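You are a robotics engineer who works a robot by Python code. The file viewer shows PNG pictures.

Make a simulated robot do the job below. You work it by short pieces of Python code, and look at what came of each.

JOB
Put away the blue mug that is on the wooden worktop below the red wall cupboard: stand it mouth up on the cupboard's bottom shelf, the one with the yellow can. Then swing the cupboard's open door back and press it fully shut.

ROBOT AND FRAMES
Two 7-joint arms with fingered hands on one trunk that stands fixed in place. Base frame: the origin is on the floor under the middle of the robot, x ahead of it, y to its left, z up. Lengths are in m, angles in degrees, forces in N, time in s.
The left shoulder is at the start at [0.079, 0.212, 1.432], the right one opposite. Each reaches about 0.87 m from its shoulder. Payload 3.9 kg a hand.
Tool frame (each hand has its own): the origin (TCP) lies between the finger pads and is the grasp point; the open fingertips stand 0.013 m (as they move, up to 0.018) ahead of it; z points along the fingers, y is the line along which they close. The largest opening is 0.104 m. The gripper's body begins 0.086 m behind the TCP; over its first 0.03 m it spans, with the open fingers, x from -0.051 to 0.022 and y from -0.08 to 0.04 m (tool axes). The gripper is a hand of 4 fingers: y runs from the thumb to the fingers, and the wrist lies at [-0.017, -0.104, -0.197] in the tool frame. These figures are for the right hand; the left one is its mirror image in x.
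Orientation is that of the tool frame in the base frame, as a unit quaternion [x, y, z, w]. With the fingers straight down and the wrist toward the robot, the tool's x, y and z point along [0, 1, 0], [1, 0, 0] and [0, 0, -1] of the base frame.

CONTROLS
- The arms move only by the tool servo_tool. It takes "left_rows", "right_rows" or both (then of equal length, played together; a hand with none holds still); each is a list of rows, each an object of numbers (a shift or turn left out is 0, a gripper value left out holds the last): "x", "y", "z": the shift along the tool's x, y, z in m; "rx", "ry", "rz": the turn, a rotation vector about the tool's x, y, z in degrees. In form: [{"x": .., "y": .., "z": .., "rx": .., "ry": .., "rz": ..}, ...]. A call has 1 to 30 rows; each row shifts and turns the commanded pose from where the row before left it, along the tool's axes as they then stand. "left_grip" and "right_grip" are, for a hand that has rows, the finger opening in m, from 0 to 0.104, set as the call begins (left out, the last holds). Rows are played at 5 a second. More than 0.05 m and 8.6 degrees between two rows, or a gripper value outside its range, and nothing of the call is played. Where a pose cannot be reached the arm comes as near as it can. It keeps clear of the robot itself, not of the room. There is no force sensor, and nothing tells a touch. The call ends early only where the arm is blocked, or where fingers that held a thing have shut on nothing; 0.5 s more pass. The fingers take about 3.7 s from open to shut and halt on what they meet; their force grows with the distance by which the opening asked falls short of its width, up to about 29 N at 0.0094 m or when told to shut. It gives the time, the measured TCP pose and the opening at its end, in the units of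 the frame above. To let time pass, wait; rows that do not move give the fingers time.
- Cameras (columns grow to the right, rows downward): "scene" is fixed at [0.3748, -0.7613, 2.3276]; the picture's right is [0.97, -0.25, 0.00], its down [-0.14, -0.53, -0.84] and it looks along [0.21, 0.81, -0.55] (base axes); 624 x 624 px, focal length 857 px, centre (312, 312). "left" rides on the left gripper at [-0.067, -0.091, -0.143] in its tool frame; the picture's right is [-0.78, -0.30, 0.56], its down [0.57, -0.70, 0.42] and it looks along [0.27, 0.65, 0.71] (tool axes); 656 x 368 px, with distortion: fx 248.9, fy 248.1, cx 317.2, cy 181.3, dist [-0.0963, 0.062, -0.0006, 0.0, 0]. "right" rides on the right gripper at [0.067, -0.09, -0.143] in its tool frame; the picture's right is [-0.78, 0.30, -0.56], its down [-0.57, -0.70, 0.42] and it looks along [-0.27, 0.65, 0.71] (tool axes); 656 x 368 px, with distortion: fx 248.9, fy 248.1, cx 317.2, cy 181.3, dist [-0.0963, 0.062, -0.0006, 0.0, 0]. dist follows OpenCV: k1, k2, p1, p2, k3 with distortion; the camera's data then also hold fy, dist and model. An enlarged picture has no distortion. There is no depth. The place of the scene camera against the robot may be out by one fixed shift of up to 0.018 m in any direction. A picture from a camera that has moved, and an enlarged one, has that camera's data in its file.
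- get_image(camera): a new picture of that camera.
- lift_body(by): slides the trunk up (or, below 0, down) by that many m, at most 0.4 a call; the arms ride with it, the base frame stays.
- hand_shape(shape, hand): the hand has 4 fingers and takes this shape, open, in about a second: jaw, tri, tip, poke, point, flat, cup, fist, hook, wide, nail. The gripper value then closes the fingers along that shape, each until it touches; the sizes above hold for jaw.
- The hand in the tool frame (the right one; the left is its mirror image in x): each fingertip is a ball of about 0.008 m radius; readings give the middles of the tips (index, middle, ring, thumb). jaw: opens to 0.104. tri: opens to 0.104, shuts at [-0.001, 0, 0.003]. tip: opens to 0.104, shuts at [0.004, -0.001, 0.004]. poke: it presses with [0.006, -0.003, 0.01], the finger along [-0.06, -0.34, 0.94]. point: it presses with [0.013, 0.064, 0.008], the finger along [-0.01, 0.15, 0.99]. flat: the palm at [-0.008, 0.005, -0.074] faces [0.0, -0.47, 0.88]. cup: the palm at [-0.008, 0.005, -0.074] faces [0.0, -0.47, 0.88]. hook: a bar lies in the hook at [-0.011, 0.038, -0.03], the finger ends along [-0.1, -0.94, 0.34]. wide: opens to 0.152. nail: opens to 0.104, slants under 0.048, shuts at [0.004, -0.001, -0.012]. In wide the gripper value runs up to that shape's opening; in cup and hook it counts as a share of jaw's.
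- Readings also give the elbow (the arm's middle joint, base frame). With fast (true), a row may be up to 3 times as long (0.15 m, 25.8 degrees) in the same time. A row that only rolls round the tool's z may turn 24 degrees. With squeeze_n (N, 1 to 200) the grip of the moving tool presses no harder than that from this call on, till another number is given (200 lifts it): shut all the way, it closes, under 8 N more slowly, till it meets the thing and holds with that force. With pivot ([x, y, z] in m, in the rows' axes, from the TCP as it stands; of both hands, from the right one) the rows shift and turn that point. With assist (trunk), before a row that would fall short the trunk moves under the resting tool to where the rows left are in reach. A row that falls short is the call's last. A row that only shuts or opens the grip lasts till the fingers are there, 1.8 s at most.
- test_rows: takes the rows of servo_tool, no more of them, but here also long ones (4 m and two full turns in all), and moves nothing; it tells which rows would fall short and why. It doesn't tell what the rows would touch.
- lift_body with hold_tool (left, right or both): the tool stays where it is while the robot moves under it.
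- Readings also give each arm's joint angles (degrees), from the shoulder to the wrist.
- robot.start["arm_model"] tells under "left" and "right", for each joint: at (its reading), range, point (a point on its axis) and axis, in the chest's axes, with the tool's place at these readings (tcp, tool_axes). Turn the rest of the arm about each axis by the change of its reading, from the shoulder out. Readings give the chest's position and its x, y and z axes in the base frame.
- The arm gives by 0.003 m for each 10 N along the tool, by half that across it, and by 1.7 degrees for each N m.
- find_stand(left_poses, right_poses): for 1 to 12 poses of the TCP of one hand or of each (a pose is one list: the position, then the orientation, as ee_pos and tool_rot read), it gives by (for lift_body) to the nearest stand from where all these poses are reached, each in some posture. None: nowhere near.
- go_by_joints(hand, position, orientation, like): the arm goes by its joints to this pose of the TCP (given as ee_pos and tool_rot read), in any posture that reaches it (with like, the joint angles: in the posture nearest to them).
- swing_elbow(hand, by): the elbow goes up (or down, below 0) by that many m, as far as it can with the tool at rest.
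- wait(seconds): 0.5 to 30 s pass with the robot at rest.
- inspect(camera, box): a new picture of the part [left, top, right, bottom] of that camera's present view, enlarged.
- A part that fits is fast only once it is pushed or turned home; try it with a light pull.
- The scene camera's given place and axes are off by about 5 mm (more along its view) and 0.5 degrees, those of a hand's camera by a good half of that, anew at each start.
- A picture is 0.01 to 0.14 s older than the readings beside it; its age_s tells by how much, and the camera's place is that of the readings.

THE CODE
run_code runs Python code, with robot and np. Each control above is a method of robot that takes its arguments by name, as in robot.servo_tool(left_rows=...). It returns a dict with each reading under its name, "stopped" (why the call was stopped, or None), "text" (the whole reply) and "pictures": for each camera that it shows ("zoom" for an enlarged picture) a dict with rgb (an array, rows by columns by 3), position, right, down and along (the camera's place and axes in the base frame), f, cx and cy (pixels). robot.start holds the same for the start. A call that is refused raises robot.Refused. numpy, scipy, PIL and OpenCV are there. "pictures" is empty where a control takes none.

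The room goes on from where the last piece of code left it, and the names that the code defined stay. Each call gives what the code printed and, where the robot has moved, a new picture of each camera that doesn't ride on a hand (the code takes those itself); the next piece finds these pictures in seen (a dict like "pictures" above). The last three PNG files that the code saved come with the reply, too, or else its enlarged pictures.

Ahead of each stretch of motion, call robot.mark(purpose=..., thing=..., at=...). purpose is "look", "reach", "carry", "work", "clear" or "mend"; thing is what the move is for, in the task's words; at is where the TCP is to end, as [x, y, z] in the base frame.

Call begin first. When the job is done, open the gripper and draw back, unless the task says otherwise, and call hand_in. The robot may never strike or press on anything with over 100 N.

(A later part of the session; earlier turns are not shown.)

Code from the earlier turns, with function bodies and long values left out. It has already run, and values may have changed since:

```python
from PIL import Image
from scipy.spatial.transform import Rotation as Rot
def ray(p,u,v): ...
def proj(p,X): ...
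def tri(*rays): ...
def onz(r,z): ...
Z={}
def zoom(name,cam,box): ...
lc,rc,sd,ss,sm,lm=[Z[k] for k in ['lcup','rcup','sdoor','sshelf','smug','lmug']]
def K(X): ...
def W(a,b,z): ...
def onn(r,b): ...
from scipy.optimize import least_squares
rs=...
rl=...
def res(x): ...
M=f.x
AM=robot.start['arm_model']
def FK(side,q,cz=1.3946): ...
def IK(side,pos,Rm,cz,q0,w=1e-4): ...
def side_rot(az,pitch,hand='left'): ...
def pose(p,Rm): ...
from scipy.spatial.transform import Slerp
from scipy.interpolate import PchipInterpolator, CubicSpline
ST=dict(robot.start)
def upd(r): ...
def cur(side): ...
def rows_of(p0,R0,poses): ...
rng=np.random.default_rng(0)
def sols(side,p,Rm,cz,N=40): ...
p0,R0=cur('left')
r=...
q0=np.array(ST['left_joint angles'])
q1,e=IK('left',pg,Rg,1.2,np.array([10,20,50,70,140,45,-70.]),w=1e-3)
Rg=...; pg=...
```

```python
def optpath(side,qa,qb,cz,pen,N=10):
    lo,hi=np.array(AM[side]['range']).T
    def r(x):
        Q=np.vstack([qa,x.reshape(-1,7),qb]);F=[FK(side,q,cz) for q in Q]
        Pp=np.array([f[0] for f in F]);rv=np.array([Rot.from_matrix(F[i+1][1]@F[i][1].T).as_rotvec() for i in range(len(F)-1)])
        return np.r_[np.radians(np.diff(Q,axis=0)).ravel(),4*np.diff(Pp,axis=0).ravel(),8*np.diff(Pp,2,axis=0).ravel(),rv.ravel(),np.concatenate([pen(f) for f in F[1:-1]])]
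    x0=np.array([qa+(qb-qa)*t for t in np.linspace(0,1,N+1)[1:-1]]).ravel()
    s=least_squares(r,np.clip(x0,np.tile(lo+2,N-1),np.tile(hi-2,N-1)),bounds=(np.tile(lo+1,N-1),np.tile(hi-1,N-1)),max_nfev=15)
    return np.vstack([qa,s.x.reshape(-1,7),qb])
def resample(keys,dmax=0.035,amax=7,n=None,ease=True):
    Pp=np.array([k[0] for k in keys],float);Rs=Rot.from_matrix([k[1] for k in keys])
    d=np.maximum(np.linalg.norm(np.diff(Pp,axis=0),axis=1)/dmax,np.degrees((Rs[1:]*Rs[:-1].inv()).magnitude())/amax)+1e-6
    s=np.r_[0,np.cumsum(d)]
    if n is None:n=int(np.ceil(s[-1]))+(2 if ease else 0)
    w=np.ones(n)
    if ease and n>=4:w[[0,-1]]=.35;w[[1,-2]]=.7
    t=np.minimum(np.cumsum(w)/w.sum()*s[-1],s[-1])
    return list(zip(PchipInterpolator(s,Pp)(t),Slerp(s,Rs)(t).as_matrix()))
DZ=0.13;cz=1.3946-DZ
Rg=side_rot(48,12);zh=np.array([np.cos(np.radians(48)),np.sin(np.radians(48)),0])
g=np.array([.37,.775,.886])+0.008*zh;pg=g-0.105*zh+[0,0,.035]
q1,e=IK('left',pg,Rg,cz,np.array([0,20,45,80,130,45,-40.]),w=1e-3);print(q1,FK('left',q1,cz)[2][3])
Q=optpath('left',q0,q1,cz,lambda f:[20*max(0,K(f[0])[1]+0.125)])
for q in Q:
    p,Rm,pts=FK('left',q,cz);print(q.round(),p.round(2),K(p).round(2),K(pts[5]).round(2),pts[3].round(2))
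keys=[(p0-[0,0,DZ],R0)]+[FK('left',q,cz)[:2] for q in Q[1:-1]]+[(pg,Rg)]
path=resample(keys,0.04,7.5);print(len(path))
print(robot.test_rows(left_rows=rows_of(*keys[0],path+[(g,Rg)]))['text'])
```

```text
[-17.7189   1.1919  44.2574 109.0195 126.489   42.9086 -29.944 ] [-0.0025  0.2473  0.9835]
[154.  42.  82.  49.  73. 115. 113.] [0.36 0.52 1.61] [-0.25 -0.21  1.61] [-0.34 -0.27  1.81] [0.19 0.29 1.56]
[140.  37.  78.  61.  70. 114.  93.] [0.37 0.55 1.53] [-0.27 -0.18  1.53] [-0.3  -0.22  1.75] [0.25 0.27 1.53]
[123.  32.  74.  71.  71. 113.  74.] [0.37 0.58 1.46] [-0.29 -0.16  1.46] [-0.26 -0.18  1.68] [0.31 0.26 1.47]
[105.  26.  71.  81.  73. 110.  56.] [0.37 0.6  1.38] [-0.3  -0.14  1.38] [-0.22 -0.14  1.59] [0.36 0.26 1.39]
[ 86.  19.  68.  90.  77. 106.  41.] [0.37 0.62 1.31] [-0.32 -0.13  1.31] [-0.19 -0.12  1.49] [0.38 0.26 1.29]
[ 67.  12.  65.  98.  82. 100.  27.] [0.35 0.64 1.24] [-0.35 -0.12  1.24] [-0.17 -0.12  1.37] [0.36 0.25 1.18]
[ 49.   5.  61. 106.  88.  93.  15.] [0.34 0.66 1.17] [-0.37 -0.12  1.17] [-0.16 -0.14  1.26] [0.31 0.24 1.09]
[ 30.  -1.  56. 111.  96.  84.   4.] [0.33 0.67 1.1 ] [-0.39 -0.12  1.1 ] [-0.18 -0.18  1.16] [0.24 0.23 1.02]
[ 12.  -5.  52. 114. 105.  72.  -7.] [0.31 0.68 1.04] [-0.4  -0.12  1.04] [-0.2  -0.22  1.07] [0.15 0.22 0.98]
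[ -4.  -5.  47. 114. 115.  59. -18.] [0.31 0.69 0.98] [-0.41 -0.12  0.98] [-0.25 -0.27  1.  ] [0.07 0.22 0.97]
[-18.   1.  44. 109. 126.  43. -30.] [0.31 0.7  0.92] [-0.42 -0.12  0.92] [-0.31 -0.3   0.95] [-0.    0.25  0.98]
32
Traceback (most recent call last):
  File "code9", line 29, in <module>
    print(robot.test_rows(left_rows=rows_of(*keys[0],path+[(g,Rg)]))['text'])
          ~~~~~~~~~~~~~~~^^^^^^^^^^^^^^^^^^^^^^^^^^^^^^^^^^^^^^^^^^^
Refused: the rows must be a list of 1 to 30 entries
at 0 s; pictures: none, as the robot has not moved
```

```python
Q=optpath('left',q0,q1,cz,lambda f:[20*max(0,K(f[0])[1]+0.125),20*max(0,K(f[2][5])[1]+0.15)*(f[2][5][2]>1.33)])
for q in Q:
    p,Rm,pts=FK('left',q,cz);print(q.round(),p.round(2),K(p).round(2),K(pts[5]).round(2),pts[3].round(2))
keys=[(p0-[0,0,DZ],R0)]+[FK('left',q,cz)[:2] for q in Q[1:-1]]+[(pg,Rg)]
up=np.array([0,0,DZ+0.04])
for az in (5,12,18):
  for a_,b_ in[(.16,.085),(.17,.095),(.17,.11)]:
    Rp=side_rot(az,12)
    rest=[(g,Rg),(g+[0,0,.08],Rg),(W(-.15,-.15,1.32)-up,side_rot(35,12)),(W(.12,-.13,1.55)-up,Rp),(W(a_,b_,1.55)-up,Rp),(W(a_,b_,1.525)-up,Rp)]
    print(az,a_,b_,robot.test_rows(left_rows=rows_of(*keys[0],keys[1:]+rest))['text'].split('\n')[0])
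```

```text
[154.  42.  82.  49.  73. 115. 113.] [0.36 0.52 1.61] [-0.25 -0.21  1.61] [-0.34 -0.27  1.81] [0.19 0.29 1.56]
[140.  36.  78.  63.  71. 114.  92.] [0.37 0.54 1.54] [-0.27 -0.18  1.54] [-0.3  -0.23  1.75] [0.25 0.27 1.53]
[123.  30.  73.  74.  73. 112.  73.] [0.38 0.57 1.46] [-0.28 -0.16  1.46] [-0.26 -0.19  1.68] [0.31 0.25 1.47]
[105.  23.  69.  85.  75. 109.  55.] [0.37 0.59 1.39] [-0.3  -0.14  1.39] [-0.22 -0.16  1.6 ] [0.36 0.25 1.39]
[ 87.  16.  66.  96.  80. 104.  39.] [0.37 0.61 1.32] [-0.32 -0.13  1.32] [-0.19 -0.15  1.5 ] [0.38 0.24 1.28]
[ 68.   9.  63. 105.  86.  98.  25.] [0.36 0.63 1.25] [-0.34 -0.13  1.25] [-0.17 -0.15  1.39] [0.36 0.23 1.18]
[ 49.   2.  60. 111.  92.  91.  13.] [0.35 0.65 1.18] [-0.36 -0.12  1.18] [-0.16 -0.16  1.28] [0.31 0.23 1.09]
[ 30.  -3.  56. 115.  99.  82.   3.] [0.33 0.66 1.11] [-0.38 -0.12  1.11] [-0.17 -0.19  1.17] [0.24 0.22 1.02]
[ 12.  -6.  52. 117. 107.  71.  -8.] [0.32 0.68 1.05] [-0.4  -0.12  1.05] [-0.2  -0.23  1.08] [0.15 0.21 0.98]
[ -4.  -5.  48. 115. 116.  58. -18.] [0.31 0.69 0.98] [-0.41 -0.12  0.98] [-0.25 -0.27  1.  ] [0.07 0.22 0.97]
[-18.   1.  44. 109. 126.  43. -30.] [0.31 0.7  0.92] [-0.42 -0.12  0.92] [-0.31 -0.3   0.95] [-0.    0.25  0.98]
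5 0.16 0.085 left hand would fall short: row 13, 14, 15, 16 (row 13: the arm would meet the robot's body; short by 0.175 m and 6.0 degrees; another posture of the arm reaches the last pose; with assist the robot looks for a place from which the rows are in reach)
5 0.17 0.095 left hand would fall short: row 13, 14, 15, 16 (row 13: the arm would meet the robot's body; short by 0.175 m and 6.0 degrees; another posture of the arm reaches the last pose; with assist the robot looks for a place from which the rows are in reach)
5 0.17 0.11 left hand would fall short: row 13, 14, 15, 16 (row 13: the arm would meet the robot's body; short by 0.175 m and 6.0 degrees; another posture of the arm reaches the last pose; with assist the robot looks for a place from which the rows are in reach)
12 0.16 0.085 left hand would fall short: row 13, 14, 15, 16 (row 13: the arm would meet the robot's body; short by 0.175 m and 6.0 degrees; another posture of the arm reaches the last pose; with assist the robot looks for a place from which the rows are in reach)
12 0.17 0.095 left hand would fall short: row 13, 14, 15, 16 (row 13: the arm would meet the robot's body; short by 0.175 m and 6.0 degrees; another posture of the arm reaches the last pose; with assist the robot looks for a place from which the rows are in reach)
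12 0.17 0.11 left hand would fall short: row 13, 14, 15, 16 (row 13: the arm would meet the robot's body; short by 0.175 m and 6.0 degrees; another posture of the arm reaches the last pose; with assist the robot looks for a place from which the rows are in reach)
18 0.16 0.085 left hand would fall short: row 13, 14, 15, 16 (row 13: the arm would meet the robot's body; short by 0.175 m and 6.0 degrees; another posture of the arm reaches the last pose; with assist the robot looks for a place from which the rows are in reach)
18 0.17 0.095 left hand would fall short: row 13, 14, 15, 16 (row 13: the arm would meet the robot's body; short by 0.175 m and 6.0 degrees; another posture of the arm reaches the last pose; with assist the robot looks for a place from which the rows are in reach)
18 0.17 0.11 left hand would fall short: row 13, 14, 15, 16 (row 13: the arm would meet the robot's body; short by 0.175 m and 6.0 degrees; the last pose is in reach with the trunk moved by 0.05 m; with assist the robot looks for a place from which the rows are in reach)
at 0 s; pictures: scene
```

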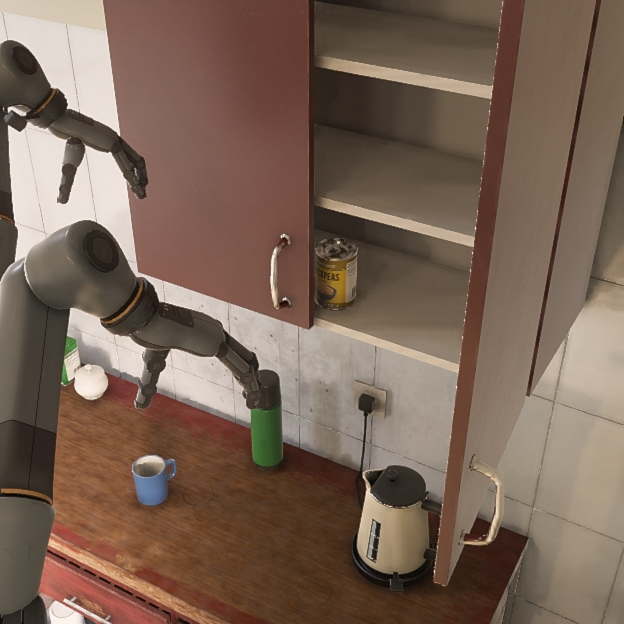

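```python
Rp=side_rot(12,12)
for az in (5,15,25):
  for mid in[(-.15,-.15,1.32),(-.1,-.08,1.28),(0,-.09,1.33),(-.2,-.09,1.35)]:
    rest=[(g,Rg),(g+[0,0,.03],Rg),(W(*mid)-up,side_rot(az,12)),(W(.14,-.11,1.55)-up,Rp),(W(.16,.085,1.55)-up,Rp),(W(.16,.085,1.525)-up,Rp),(W(.17,.10,1.525)-up,Rp)]
    print(az,mid,robot.test_rows(left_rows=rows_of(*keys[0],keys[1:]+rest))['text'].split('\n')[0][:200])
```

```text
5 (-0.15, -0.15, 1.32) left hand would fall short: row 13, 14, 15, 16, 17 (row 13: the arm would meet the robot's body; short by 0.035 m and 4.0 degrees; another posture of the arm reaches the last pose; with assist the rob
5 (-0.1, -0.08, 1.28) left hand would fall short: row 14, 15, 16, 17 (row 14: the arm would meet the robot's body; short by 0.361 m and 7.0 degrees; another posture of the arm reaches the last pose; with assist the robot l
5 (0, -0.09, 1.33) left hand would fall short: row 13, 14, 15, 16, 17 (row 13: the arm would meet the robot's body; short by 0.146 m and 13.0 degrees; another posture of the arm reaches the last pose; with assist the ro
5 (-0.2, -0.09, 1.35) every row is in reach
15 (-0.15, -0.15, 1.32) left hand would fall short: row 13, 14, 15, 16, 17 (row 13: the arm would meet the robot's body; short by 0.095 m and 8.0 degrees; another posture of the arm reaches the last pose; with assist the rob
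15 (-0.1, -0.08, 1.28) left hand would fall short: row 13, 14, 15, 16, 17 (row 13: the arm would meet the robot's body; short by 0.07 m and 6.0 degrees; another posture of the arm reaches the last pose; with assist the robo
15 (0, -0.09, 1.33) left hand would fall short: row 13, 14, 15, 16, 17 (row 13: the arm would meet the robot's body; short by 0.216 m and 14.0 degrees; another posture of the arm reaches the last pose; with assist the ro
15 (-0.2, -0.09, 1.35) left hand would fall short: row 13, 14, 15, 16, 17 (row 13: the arm would meet the robot's body; short by 0.022 m and 2.0 degrees; another posture of the arm reaches the last pose; with assist the rob
25 (-0.15, -0.15, 1.32) left hand would fall short: row 13, 14, 15, 16, 17 (row 13: the arm would meet the robot's body; short by 0.147 m and 9.0 degrees; another posture of the arm reaches the last pose; with assist the rob
25 (-0.1, -0.08, 1.28) left hand would fall short: row 13, 14, 15, 16, 17 (row 13: the arm would meet the robot's body; short by 0.135 m and 8.0 degrees; another posture of the arm reaches the last pose; with assist the rob
25 (0, -0.09, 1.33) left hand would fall short: row 13, 14, 15, 16, 17 (row 13: the arm would meet the robot's body; short by 0.236 m and 10.0 degrees; another posture of the arm reaches the last pose; with assist the ro
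25 (-0.2, -0.09, 1.35) left hand would fall short: row 13, 14, 15, 16, 17 (row 13: the arm would meet the robot's body; short by 0.052 m and 3.0 degrees; another posture of the arm reaches the last pose; with assist the rob
at 0 s; pictures: scene
```

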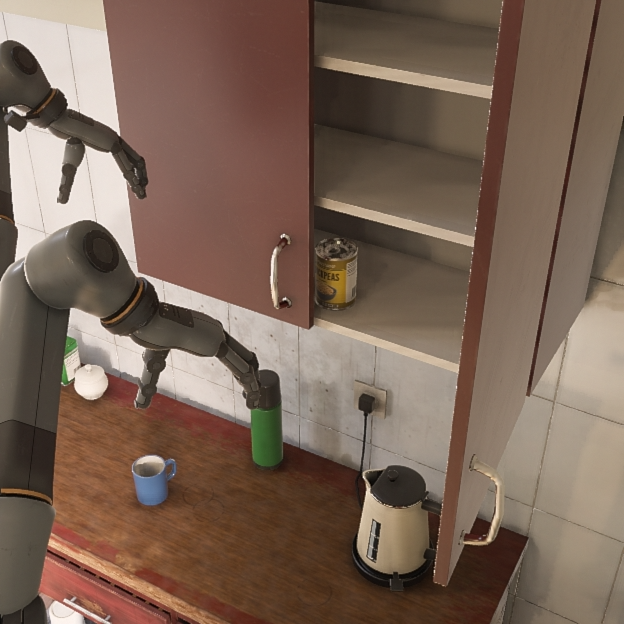

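```python
for az in (5,15,25):
  for mid in[(-.3,-.13,1.32),(-.25,-.13,1.40),(-.35,-.13,1.42)]:
    rest=[(g,Rg),(g+[0,0,.03],Rg),(W(*mid)-up,side_rot(az+10,12)),(W(-.05,-.15,1.52)-up,side_rot(az-5,12)),(W(.14,-.11,1.55)-up,side_rot(5,12)),(W(.16,.085,1.55)-up,Rp),(W(.16,.085,1.525)-up,Rp),(W(.17,.10,1.525)-up,Rp)]
    print(az,mid,robot.test_rows(left_rows=rows_of(*keys[0],keys[1:]+rest))['text'].split('\n')[0][:160])
```

```text
5 (-0.3, -0.13, 1.32) every row is in reach
5 (-0.25, -0.13, 1.4) left hand would fall short: row 13, 14, 15, 16, 17, 18 (row 13: the arm would meet the robot's body; short by 0.019 m and 2.0 degrees; another posture of the ar
5 (-0.35, -0.13, 1.42) every row is in reach
15 (-0.3, -0.13, 1.32) left hand would fall short: row 14, 15, 16, 17, 18 (row 14: the arm would meet the robot's body; short by 0.286 m and 14.0 degrees; another posture of the arm r
15 (-0.25, -0.13, 1.4) left hand would fall short: row 13, 14, 15, 16, 17, 18 (row 13: the arm would meet the robot's body; short by 0.065 m and 4.0 degrees; another posture of the ar
15 (-0.35, -0.13, 1.42) every row is in reach
25 (-0.3, -0.13, 1.32) left hand would fall short: row 14, 15, 16, 17, 18 (row 14: the arm would meet the robot's body; short by 0.321 m and 15.0 degrees; another posture of the arm r
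25 (-0.25, -0.13, 1.4) left hand would fall short: row 13, 14, 15, 16, 17, 18 (row 13: the arm would meet the robot's body; short by 0.092 m and 4.0 degrees; another posture of the ar
25 (-0.35, -0.13, 1.42) every row is in reach
at 0 s; pictures: scene
```

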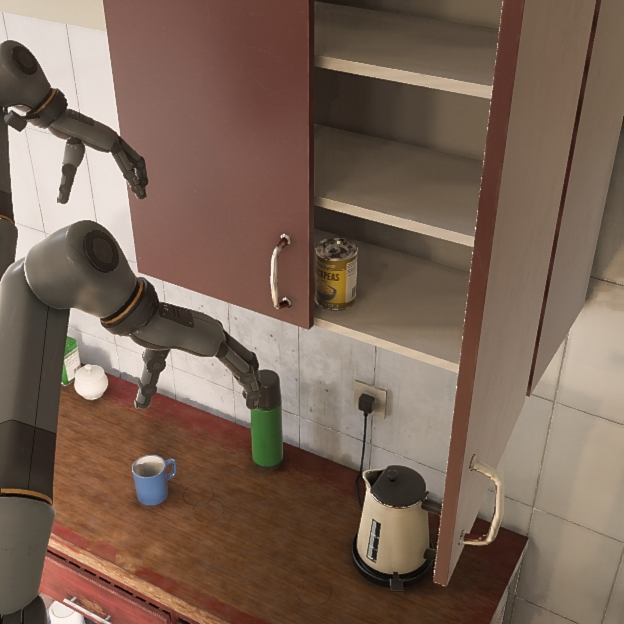

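```python
def show(r):
    print(r.get('stopped'),{k:r[k] for k in r if k not in('text','pictures','stopped','chest axes')})
robot.mark(purpose='reach',thing='blue mug',at=list(map(float,g)))
r=upd(robot.lift_body(by=-DZ));show(r)
keys[0]=cur('left')
path=resample(keys,0.04,7.5,n=30,ease=False)
rows=rows_of(*keys[0],path)
print(max(np.linalg.norm([w['rx'],w['ry'],w['rz']]) for w in rows),max(np.linalg.norm([w['x'],w['y'],w['z']]) for w in rows))
t=robot.test_rows(left_rows=rows)['text'];print(t)
if t.startswith('every'):
    r=upd(robot.servo_tool(left_rows=rows,left_grip=0.104));show(r)
    L1=robot.get_image(camera='left')['pictures']['left'];Image.fromarray(L1['rgb']).resize((1312,736),Image.LANCZOS).save('l1.png')
```

```text
None {'clock': 2.1, 'left_ee_pos': [0.3593, 0.5168, 1.6092], 'left_tool_rot': [0.707, 0.707, 0.0, 0.0], 'left_gripper_width': 0.1038, 'left_shape': 'jaw', 'left_fingertips': [[-0.0129, 0.059, 0.0027], [0.0112, 0.0599, 0.0041], [0.0347, 0.0599, 0.0002], [-0.0003, -0.0603, 0.0017]], 'left_joint angles': [153.8, 42.6, 82.5, 49.1, 73.0, 115.2, 113.4], 'left_elbow': [0.1855, 0.2885, 1.5601], 'right_ee_pos': [0.4351, 0.0324, 1.5753], 'right_tool_rot': [0.707, 0.707, 0.0, 0.001], 'right_gripper_width': 0.104, 'right_shape': 'jaw', 'right_fingertips': [[0.0122, 0.0587, 0.0018], [-0.0107, 0.0606, 0.0041], [-0.0347, 0.0595, 0.0], [0.0001, -0.0603, 0.0009]], 'right_joint angles': [148.5, 43.7, -76.5, 72.1, 110.7, -105.6, 64.4], 'right_elbow': [0.2186, -0.2397, 1.5578], 'trunk travel left (down, up)': [-0.717, 0.223], 'chest position': [-0.0003, 0.0013, 1.2645]}
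7.297814893829989 0.03571597043877493
every row is in reach
left fingertips at the last pose, as now bent (base frame): [[0.266, 0.746, 0.931], [0.263, 0.744, 0.909], [0.257, 0.738, 0.886], [0.352, 0.663, 0.92]]
None {'clock': 8.6, 'left_ee_pos': [0.3068, 0.7039, 0.9216], 'left_tool_rot': [-0.315, 0.711, 0.255, 0.574], 'left_gripper_width': 0.1038, 'left_shape': 'jaw', 'left_fingertips': [[-0.0129, 0.059, 0.0027], [0.0112, 0.0599, 0.0041], [0.0347, 0.0599, 0.0002], [-0.0003, -0.0603, 0.0017]], 'left_joint angles': [45.4, -13.9, 105.6, 100.3, -2.6, -2.3, 45.4], 'left_elbow': [0.2662, 0.1593, 1.0499], 'right_ee_pos': [0.4351, 0.0323, 1.5748], 'right_tool_rot': [0.707, 0.707, 0.0, 0.001], 'right_gripper_width': 0.104, 'right_shape': 'jaw', 'right_fingertips': [[0.0122, 0.0587, 0.0018], [-0.0107, 0.0606, 0.0041], [-0.0347, 0.0595, 0.0], [0.0001, -0.0603, 0.0009]], 'right_joint angles': [148.4, 43.7, -76.5, 72.2, 110.7, -105.6, 64.4], 'right_elbow': [0.2186, -0.2397, 1.5578], "left joints allow a turn about the tool's z of": [10.0, -190.0], 'trunk travel left (down, up)': [-0.717, 0.223], 'chest position': [-0.0003, 0.0013, 1.2644]}
at 9 s; pictures: scene, l1.png
```

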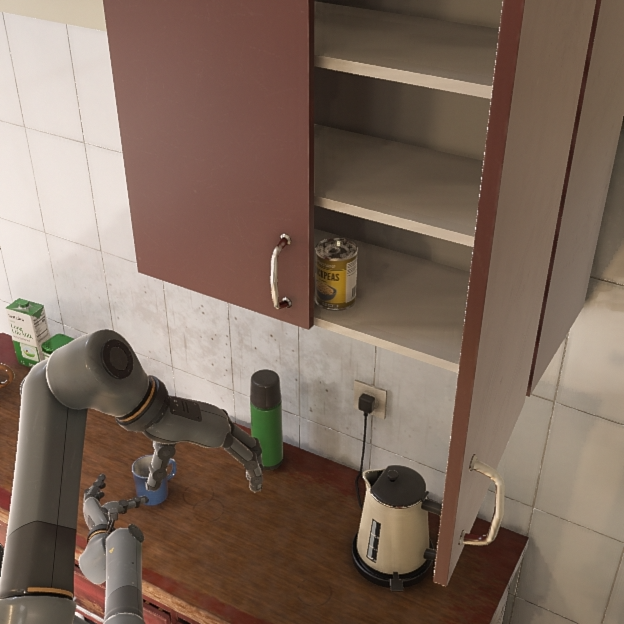

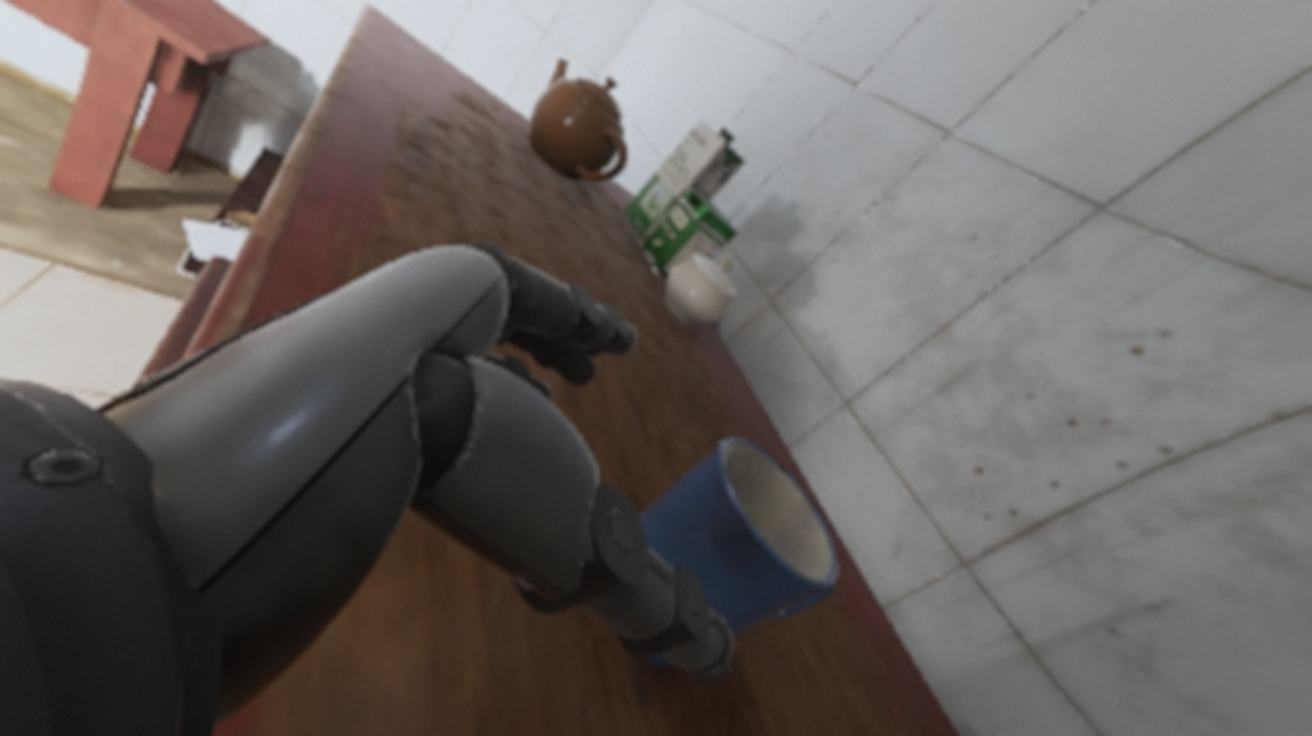

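```python
from PIL import ImageDraw
def overlay(p,sets,name,s=2):
    im=Image.fromarray(p['rgb']);im=im.resize((im.width*s,im.height*s),Image.LANCZOS);d=ImageDraw.Draw(im)
    for X,c in sets:
        for x,y in proj(p,X)*s:d.ellipse([x-1.5,y-1.5,x+1.5,y+1.5],fill=c)
    im.save(name)
def circ(c,r,z,N=40):
    t=np.linspace(0,2*np.pi,N,endpoint=False);return np.stack([c[0]+r*np.cos(t),c[1]+r*np.sin(t),z+0*t],1)
lm2=robot.inspect(camera='left',box=[300,205,440,345])['pictures']['zoom']
overlay(lm2,[(circ(M,M[3],M[2]),'red'),(circ(M,.0373,.8235),'yellow')],'ov.png')
```

```text
at 9 s; pictures: ov.png
```

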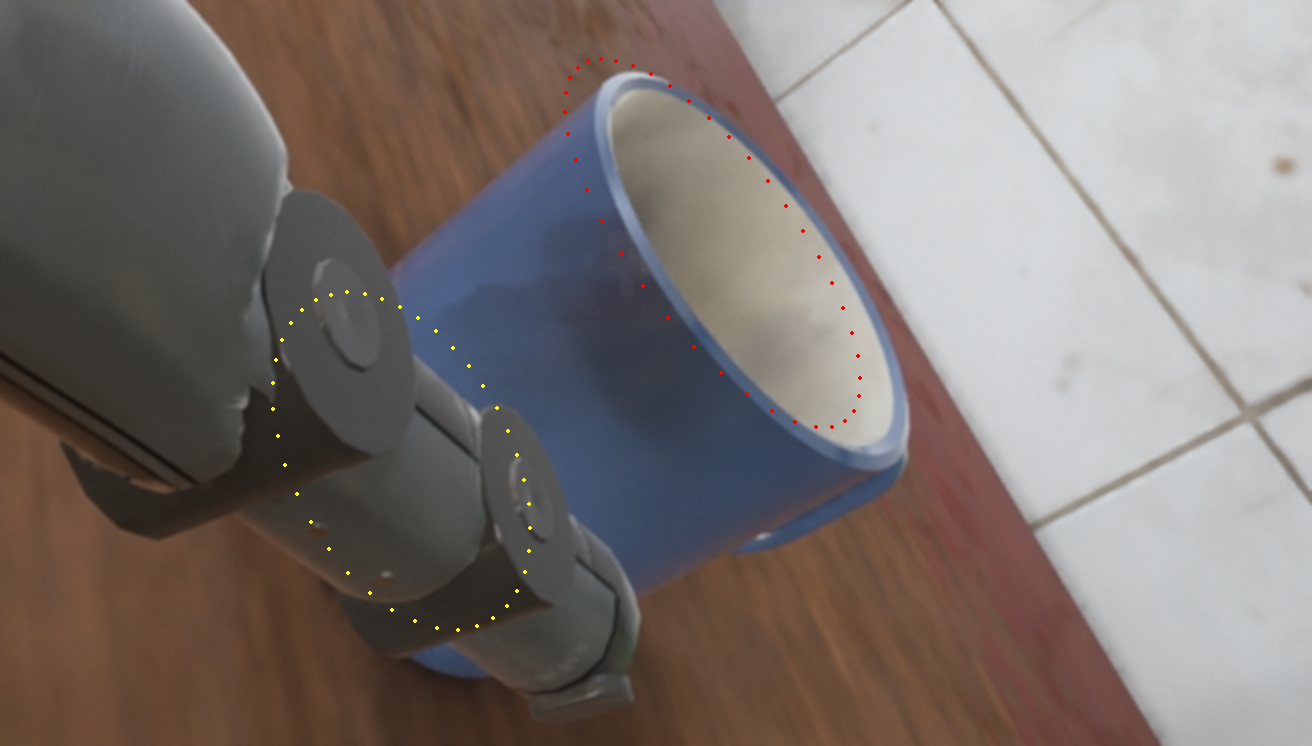

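```python
r2=[(x/2,y/2) for x,y in[(634,71),(608,81),(595,115),(604,180),(640,262),(695,345),(760,415),(820,457),(868,470),(900,456),(909,415),(893,340),(850,262),(795,188),(735,123),(680,85)]]
def res(x):
    o=[]
    for p,pts,w in((sm,rs,.08),(lm,rl,.25),(lm2,r2,1)):
        C=proj(p,circ(x,x[3],x[2],1440));sc=np.linalg.norm(p['position']-x[:3])/p['f']
        for q in pts:o.append(w*sc*np.min(np.linalg.norm(C-q,axis=1)))
    return np.array(o)*1000
f=least_squares(res,M+[.005,-.005,.003,0],diff_step=1e-4);print(f.x,f.fun.round(1));M2=f.x
for q in[(415,664),(440,674),(475,678)]:
    print([(z,round(np.linalg.norm(onz(ray(lm2,q[0]/2,q[1]/2),z)[:2]-M2[:2]),4)) for z in(.815,.82,.825,.83)])
overlay(lm2,[(circ(M2,M2[3],M2[2]),'red'),(circ(M2,.038,M2[2]-.093),'yellow')],'ov.png')
g=np.array([M2[0],M2[1],M2[2]-.030])+0.008*zh
pc,Rc=path[-1]
app=resample([(pc,Rc),(g-0.06*zh+[0,0,.012],Rg),(g,Rg)],0.02)
for az in (5,15,25):
  for mid in[(-.3,-.13,1.32),(-.35,-.13,1.42)]:
    rest=[(g+[0,0,.03],Rg),(W(*mid)-up,side_rot(az+10,12)),(W(-.05,-.15,1.52)-up,side_rot(az-5,12)),(W(.14,-.11,1.55)-up,side_rot(5,12)),(W(.16,.085,1.55)-up,Rp),(W(.16,.085,1.525)-up,Rp),(W(.17,.10,1.525)-up,Rp)]
    print(az,mid,robot.test_rows(left_rows=rows_of(pc,Rc,app+rest))['text'].split('\n')[0][:160])
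print(len(app),pc,cur('left')[0],g)
```

```text
[0.3751 0.7693 0.919  0.041 ] [0.3 0.2 0.2 0.  0.1 0.3 0.5 0.6 0.4 0.3 0.2 0.  0.1 0.2 0.2 1.3 2.4 2.7
 2.4 1.8 0.9 0.5 1.7 2.  1.8 0.7 0.5 1.3 1.  0.1 0.4 0.8 1.  0.7 0.3 0.5
 0.5 1.  0.5 0.1 0.4 0. ]
[(0.815, np.float64(0.0333)), (0.82, np.float64(0.036)), (0.825, np.float64(0.0393)), (0.83, np.float64(0.0431))]
[(0.815, np.float64(0.0349)), (0.82, np.float64(0.0367)), (0.825, np.float64(0.0392)), (0.83, np.float64(0.0423))]
[(0.815, np.float64(0.0377)), (0.82, np.float64(0.038)), (0.825, np.float64(0.0391)), (0.83, np.float64(0.041))]
5 (-0.3, -0.13, 1.32) every row is in reach
5 (-0.35, -0.13, 1.42) every row is in reach
15 (-0.3, -0.13, 1.32) left hand would fall short: row 11, 12, 13, 14, 15 (row 11: the arm would meet the robot's body; short by 0.274 m and 13.0 degrees; another posture of the arm r
15 (-0.35, -0.13, 1.42) every row is in reach
25 (-0.3, -0.13, 1.32) left hand would fall short: row 11, 12, 13, 14, 15 (row 11: the arm would meet the robot's body; short by 0.318 m and 15.0 degrees; another posture of the arm r
25 (-0.35, -0.13, 1.42) left hand would fall short: row 11 (row 11: the arm would meet the robot's body; short by 0.304 m and 15.0 degrees; another posture of the arm reaches the last 
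8 [0.3051 0.7029 0.921 ] [0.3068 0.7039 0.9216] [0.3805 0.7752 0.889 ]
at 9 s; pictures: scene, ov.png
```

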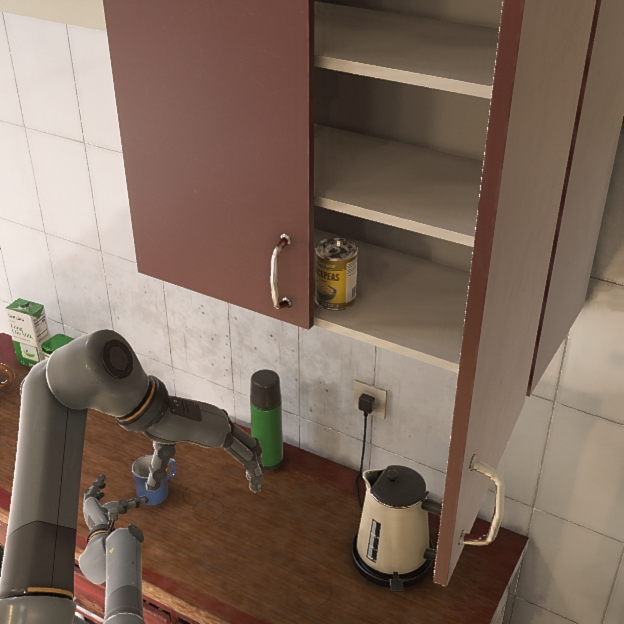

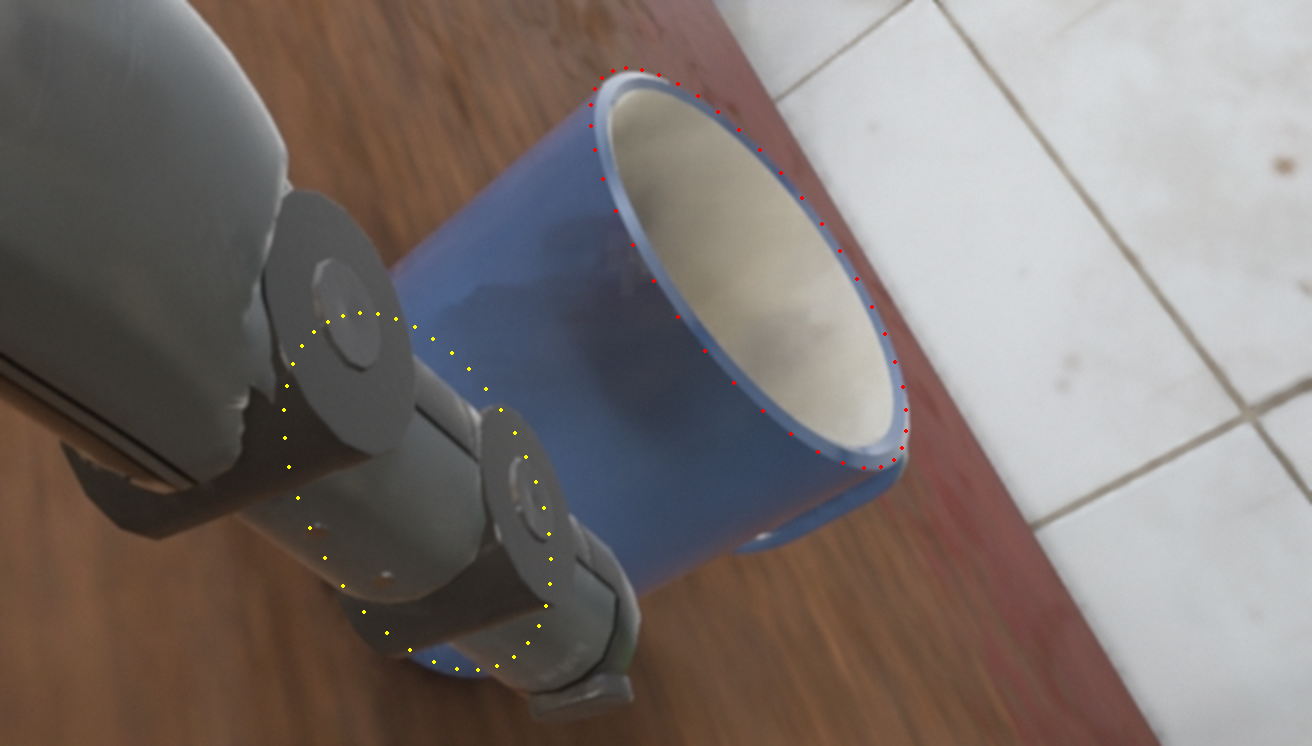

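```python
t=robot.test_rows(left_rows=[{'x':0.0}]);tips=np.array(t['left fingertips at the last pose, as now bent (base frame)'])
ft=np.array(ST['left_fingertips']);print((tips-ft@Rc.T).mean(0),pc,cur('left')[0])
for ag in(34,40):
  Rg2=side_rot(ag,12);zh2=np.array([np.cos(np.radians(ag)),np.sin(np.radians(ag)),0]);g2=np.array([M2[0],M2[1],M2[2]-.030])+0.008*zh2
  app2=resample([(pc,Rc),(g2-0.06*zh2+[0,0,.012],side_rot(ag+2,12)),(g2,Rg2)],0.02)
  for az in (5,15,25):
   for mid in[(-.3,-.13,1.32),(-.15,-.15,1.32)]:
    rest=[(g2+[0,0,.03],Rg2),(W(*mid)-up,side_rot(az,12)),(W(.12,-.13,1.55)-up,side_rot(5,12)),(W(.16,.085,1.55)-up,Rp),(W(.16,.085,1.525)-up,Rp),(W(.17,.10,1.525)-up,Rp)]
    print(ag,az,mid,robot.test_rows(left_rows=rows_of(pc,Rc,app2+rest))['text'].split('\n')[0][:160])
```

```text
[0.3062 0.7026 0.9199] [0.3051 0.7029 0.921 ] [0.3068 0.7039 0.9216]
34 5 (-0.3, -0.13, 1.32) every row is in reach
34 5 (-0.15, -0.15, 1.32) every row is in reach
34 15 (-0.3, -0.13, 1.32) every row is in reach
34 15 (-0.15, -0.15, 1.32) every row is in reach
34 25 (-0.3, -0.13, 1.32) every row is in reach
34 25 (-0.15, -0.15, 1.32) every row is in reach
40 5 (-0.3, -0.13, 1.32) every row is in reach
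40 5 (-0.15, -0.15, 1.32) every row is in reach
40 15 (-0.3, -0.13, 1.32) every row is in reach
40 15 (-0.15, -0.15, 1.32) left hand would fall short: row 10, 11, 12, 13, 14 (row 10: the arm would meet the robot's body; short by 0.07 m and 4.0 degrees; another posture of the arm rea
40 25 (-0.3, -0.13, 1.32) every row is in reach
40 25 (-0.15, -0.15, 1.32) left hand would fall short: row 10, 11, 12, 13, 14 (row 10: the arm would meet the robot's body; short by 0.095 m and 4.0 degrees; another posture of the arm re
at 9 s; pictures: scene
```

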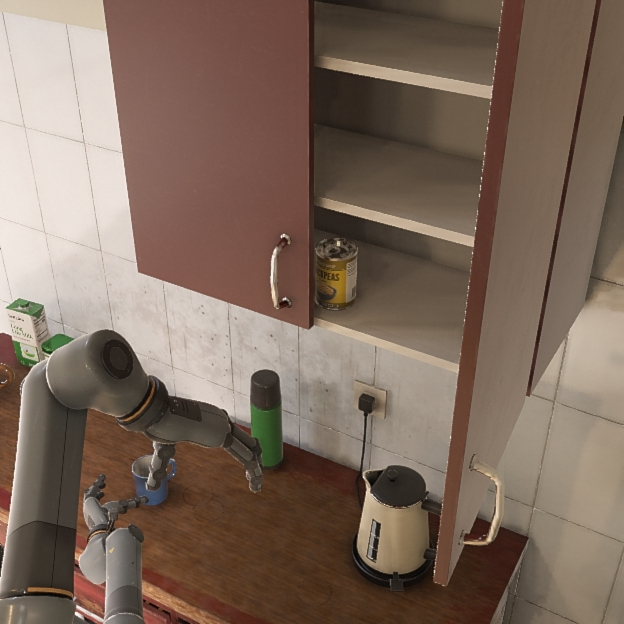

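```python
CMD={'left':(pc,Rc),'right':cur('right')}
def play(left=None,right=None,**kw):
    a={}
    if left is not None:a['left_rows']=rows_of(*CMD['left'],left)
    if right is not None:a['right_rows']=rows_of(*CMD['right'],right)
    r=upd(robot.servo_tool(**a,**kw));show(r)
    for s,pth in(('left',left),('right',right)):
        if pth is not None:
            CMD[s]=pth[-1] if not r['stopped'] else cur(s)
            print(s,'err',cur(s)[0]-pth[-1][0],np.degrees(Rot.from_matrix(cur(s)[1]@pth[-1][1].T).as_rotvec()))
    return r
def snap(cam,name):
    p=robot.get_image(camera=cam)['pictures'][cam];im=Image.fromarray(p['rgb']);im.resize((im.width*2,im.height*2),Image.LANCZOS).save(name+'.png');Z[name]=p;return p
ag=34;Rg=side_rot(ag,12);zh=np.array([np.cos(np.radians(ag)),np.sin(np.radians(ag)),0]);g=np.array([M2[0],M2[1],M2[2]-.030])+0.007*zh
app=resample([(pc,Rc),(g-0.06*zh+[0,0,.012],side_rot(ag+2,12)),(g,Rg)],0.02)
robot.mark(purpose='reach',thing='blue mug',at=list(map(float,g)))
play(left=app)
p=snap('left','l2');overlay(p,[(circ(M2,M2[3],M2[2]),'red')],'l2.png')
zoom('s2','scene',[90,425,210,545]);
```

```text
None {'clock': 10.5, 'left_ee_pos': [0.3836, 0.7743, 0.8873], 'left_tool_rot': [-0.228, 0.742, 0.184, 0.603], 'left_gripper_width': 0.1038, 'left_shape': 'jaw', 'left_fingertips': [[-0.0129, 0.059, 0.0027], [0.0112, 0.0599, 0.0041], [0.0347, 0.0599, 0.0002], [-0.0003, -0.0603, 0.0017]], 'left_joint angles': [29.1, 1.6, 86.9, 76.9, 8.2, -3.4, 46.8], 'left_elbow': [0.2223, 0.2519, 1.0161], 'right_ee_pos': [0.4367, 0.0297, 1.5744], 'right_tool_rot': [0.707, 0.707, 0.001, 0.0], 'right_gripper_width': 0.104, 'right_shape': 'jaw', 'right_fingertips': [[0.0122, 0.0587, 0.0018], [-0.0107, 0.0606, 0.0041], [-0.0347, 0.0595, 0.0], [0.0001, -0.0603, 0.0009]], 'right_joint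 angles': [148.4, 43.7, -76.5, 72.2, 110.7, -105.6, 64.4], 'right_elbow': [0.2186, -0.2397, 1.5578], "left joints allow a turn about the tool's z of": [90.0, -190.0], 'trunk travel left (down, up)': [-0.717, 0.223], 'chest position': [0.0002, 0.0011, 1.2644]}
left err [ 0.0027  0.0011 -0.0017] [ 0.002  -0.1987  0.0732]
s2 {'position': array([ 0.3748, -0.7613,  2.3276]), 'right': array([ 0.969 , -0.2471,  0.    ]), 'down': array([-0.1358, -0.5324, -0.8356]), 'along': array([ 0.2065,  0.8096, -0.5494]), 'f': 4457.5, 'cx': 1154.4, 'cy': -587.6, 'age_s': 0.103, 'rgb': (624, 624, 3)}
at 11 s; pictures: scene, l2.png, s2.png
```

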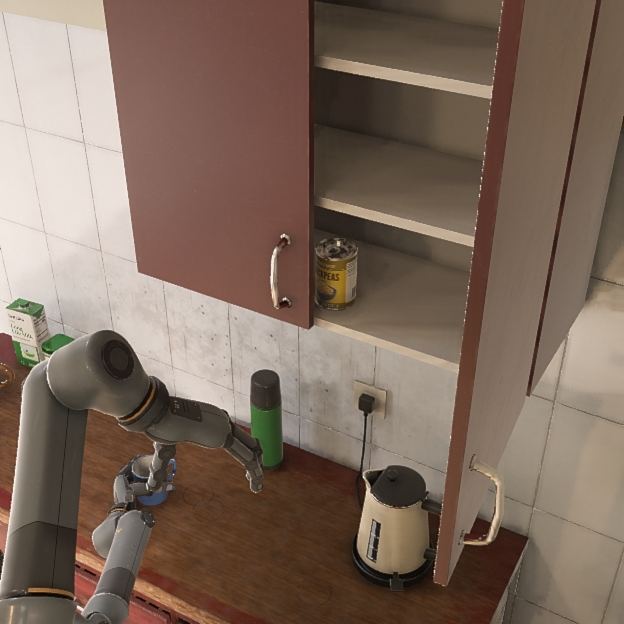

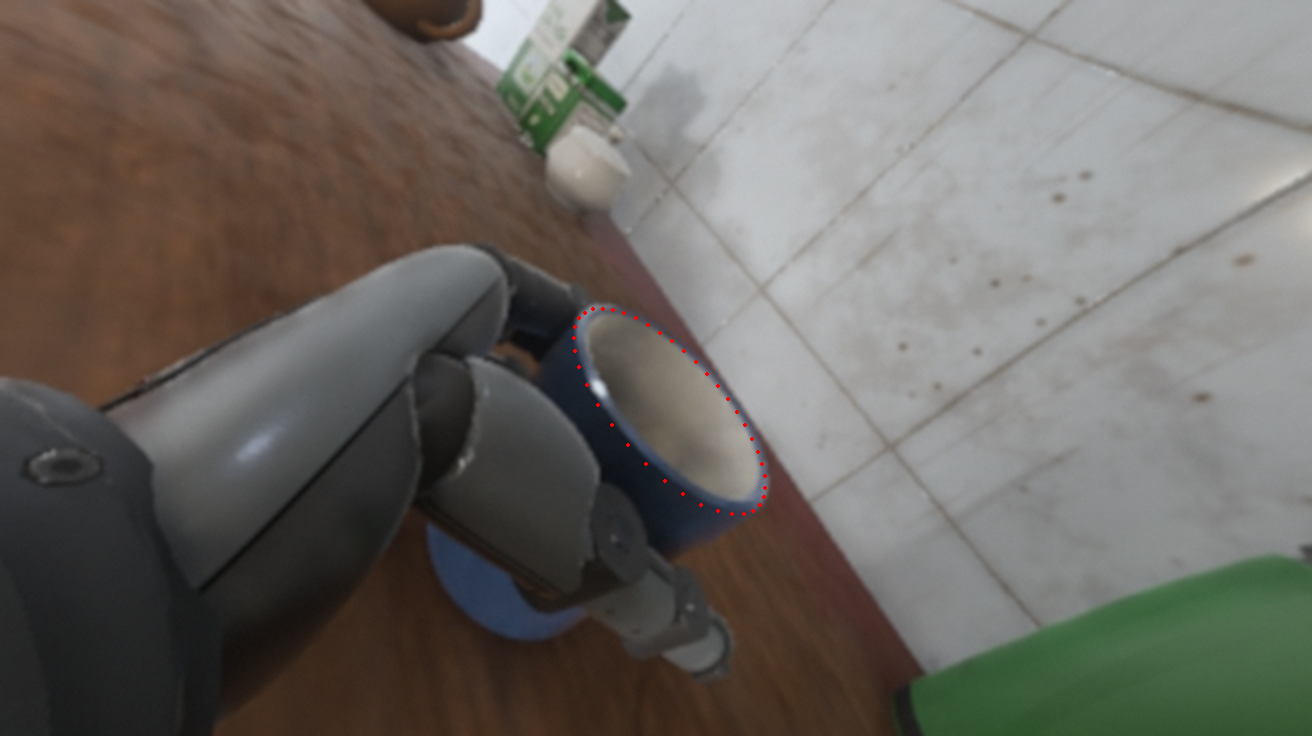

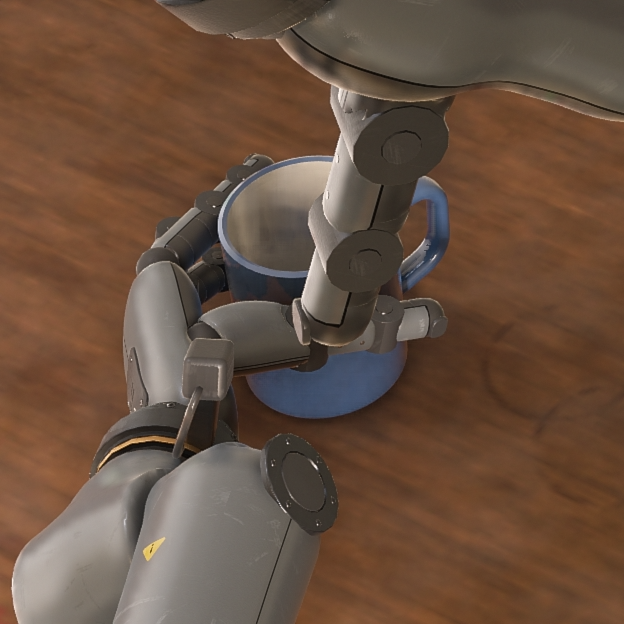

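```python
play(left=[CMD['left']],left_grip=0.0,squeeze_n=20)
p=snap('left','l3');overlay(p,[(circ(M2,M2[3],M2[2]),'red'),(circ(M2,.039,.825),'yellow')],'l3.png')
zoom('s3','scene',[90,425,210,545]);
```

```text
None {'clock': 12.8, 'left_ee_pos': [0.3837, 0.774, 0.887], 'left_tool_rot': [-0.227, 0.742, 0.185, 0.603], 'left_gripper_width': 0.0645, 'left_shape': 'jaw', 'left_fingertips': [[-0.0106, 0.0386, 0.0041], [0.012, 0.04, 0.0041], [0.0328, 0.0412, 0.0002], [-0.0006, -0.041, 0.0032]], 'left_joint angles': [29.2, 1.6, 87.0, 76.9, 8.1, -3.4, 46.7], 'left_elbow': [0.2223, 0.2519, 1.0161], 'right_ee_pos': [0.4367, 0.0297, 1.5743], 'right_tool_rot': [0.707, 0.707, 0.0, 0.0], 'right_gripper_width': 0.104, 'right_shape': 'jaw', 'right_fingertips': [[0.0122, 0.0587, 0.0018], [-0.0107, 0.0606, 0.0041], [-0.0347, 0.0595, 0.0], [0.0001, -0.0603, 0.0009]], 'right_joint angles': [148.4, 43.7, -76.5, 72.2, 110.7, -105.6, 64.4], 'right_elbow': [0.2186, -0.2397, 1.5578], "left joints allow a turn about the tool's z of": [90.0, -190.0], 'trunk travel left (down, up)': [-0.717, 0.223], 'chest position': [0.0002, 0.0012, 1.2643]}
left err [ 0.0028  0.0008 -0.002 ] [ 0.1561 -0.1516  0.057 ]
s3 {'position': array([ 0.3748, -0.7613,  2.3276]), 'right': array([ 0.969 , -0.2471,  0.    ]), 'down': array([-0.1358, -0.5324, -0.8356]), 'along': array([ 0.2065,  0.8096, -0.5494]), 'f': 4457.5, 'cx': 1154.4, 'cy': -587.6, 'age_s': 0.112, 'rgb': (624, 624, 3)}
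at 13 s; pictures: scene, l3.png, s3.png
```

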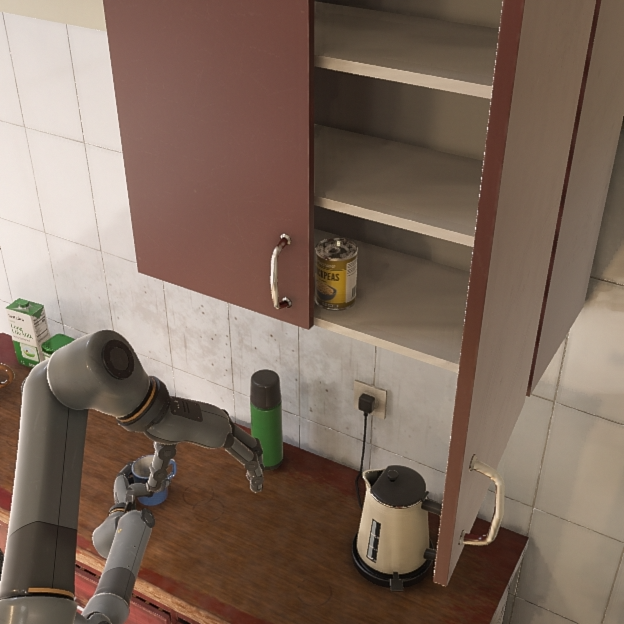

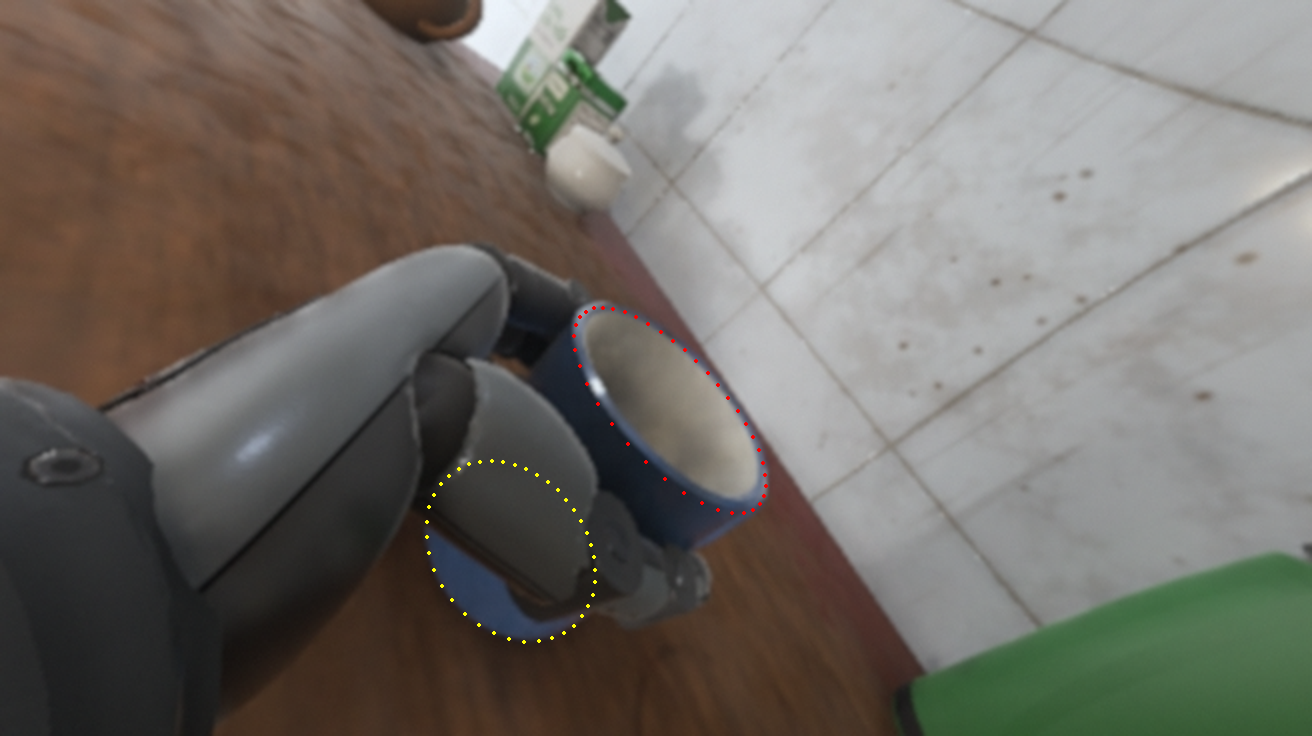

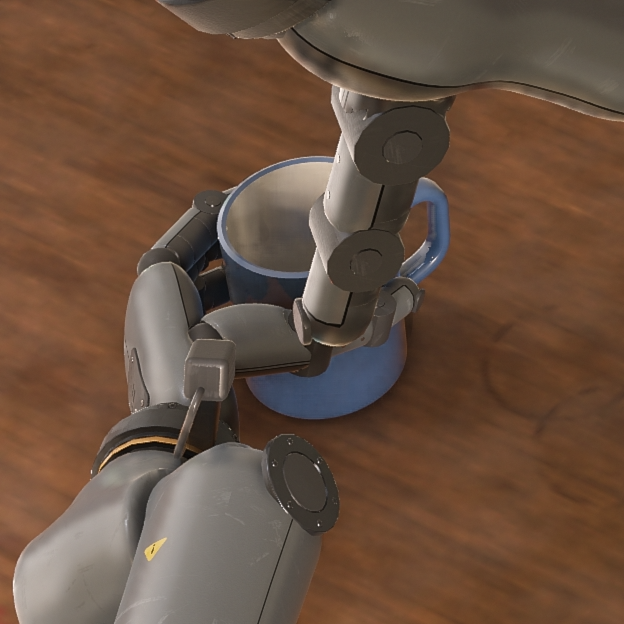

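```python
pG,RG=cur('left')
mug_rim_t=RG.T@(np.array([M2[0],M2[1],M2[2]])-pG);mug_base_t=RG.T@(np.array([M2[0],M2[1],.825])-pG);print(mug_rim_t,mug_base_t)
rim_t=(circ(M2,M2[3],M2[2])-pG)@RG;base_t=(circ(M2,.039,.825)-pG)@RG
zoom('l3z','left',[200,130,400,330])
robot.mark(purpose='carry',thing='blue mug',at=list(map(float,W(.17,.095,1.527))))
r=upd(robot.lift_body(by=0.17));show(r)
CMD={'left':cur('left'),'right':cur('right')}
pp,RR=cur('left')
p=snap('left','l4');overlay(p,[(rim_t@RR.T+pp,'red'),(base_t@RR.T+pp,'yellow')],'l4.png')
snap('right','r4');
```

```text
[-0.0293  0.0009 -0.016 ] [0.0627 0.0008 0.0031]
l3z {'position': array([0.3297, 0.6282, 0.9831]), 'right': array([0.749 , 0.1499, 0.6453]), 'down': array([ 0.6403, -0.4142, -0.647 ]), 'along': array([ 0.1703,  0.8977, -0.4062]), 'f': 447.1, 'cx': 360.2, 'cy': 94.4, 'age_s': 0.109, 'rgb': (373, 656, 3)}
None {'clock': 15.4, 'left_ee_pos': [0.3822, 0.7741, 1.0577], 'left_tool_rot': [-0.228, 0.742, 0.184, 0.603], 'left_gripper_width': 0.0645, 'left_shape': 'jaw', 'left_fingertips': [[-0.0106, 0.0386, 0.0041], [0.012, 0.04, 0.0041], [0.0328, 0.0412, 0.0002], [-0.0006, -0.041, 0.0032]], 'left_joint angles': [28.9, 1.6, 86.6, 76.6, 5.9, -3.0, 49.4], 'left_elbow': [0.2168, 0.2494, 1.1838], 'right_ee_pos': [0.4386, 0.0325, 1.7436], 'right_tool_rot': [0.707, 0.707, 0.0, 0.0], 'right_gripper_width': 0.104, 'right_shape': 'jaw', 'right_fingertips': [[0.0122, 0.0587, 0.0018], [-0.0107, 0.0606, 0.0041], [-0.0347, 0.0595, 0.0], [0.0001, -0.0603, 0.0009]], 'right_joint angles': [148.5, 43.7, -76.7, 72.2, 110.8, -105.5, 64.4], 'right_elbow': [0.2182, -0.2406, 1.7276], 'trunk travel left (down, up)': [-0.887, 0.053], 'chest position': [0.0004, 0.0006, 1.4349]}
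at 15 s; pictures: scene, l3z.png, l4.png, r4.png
```

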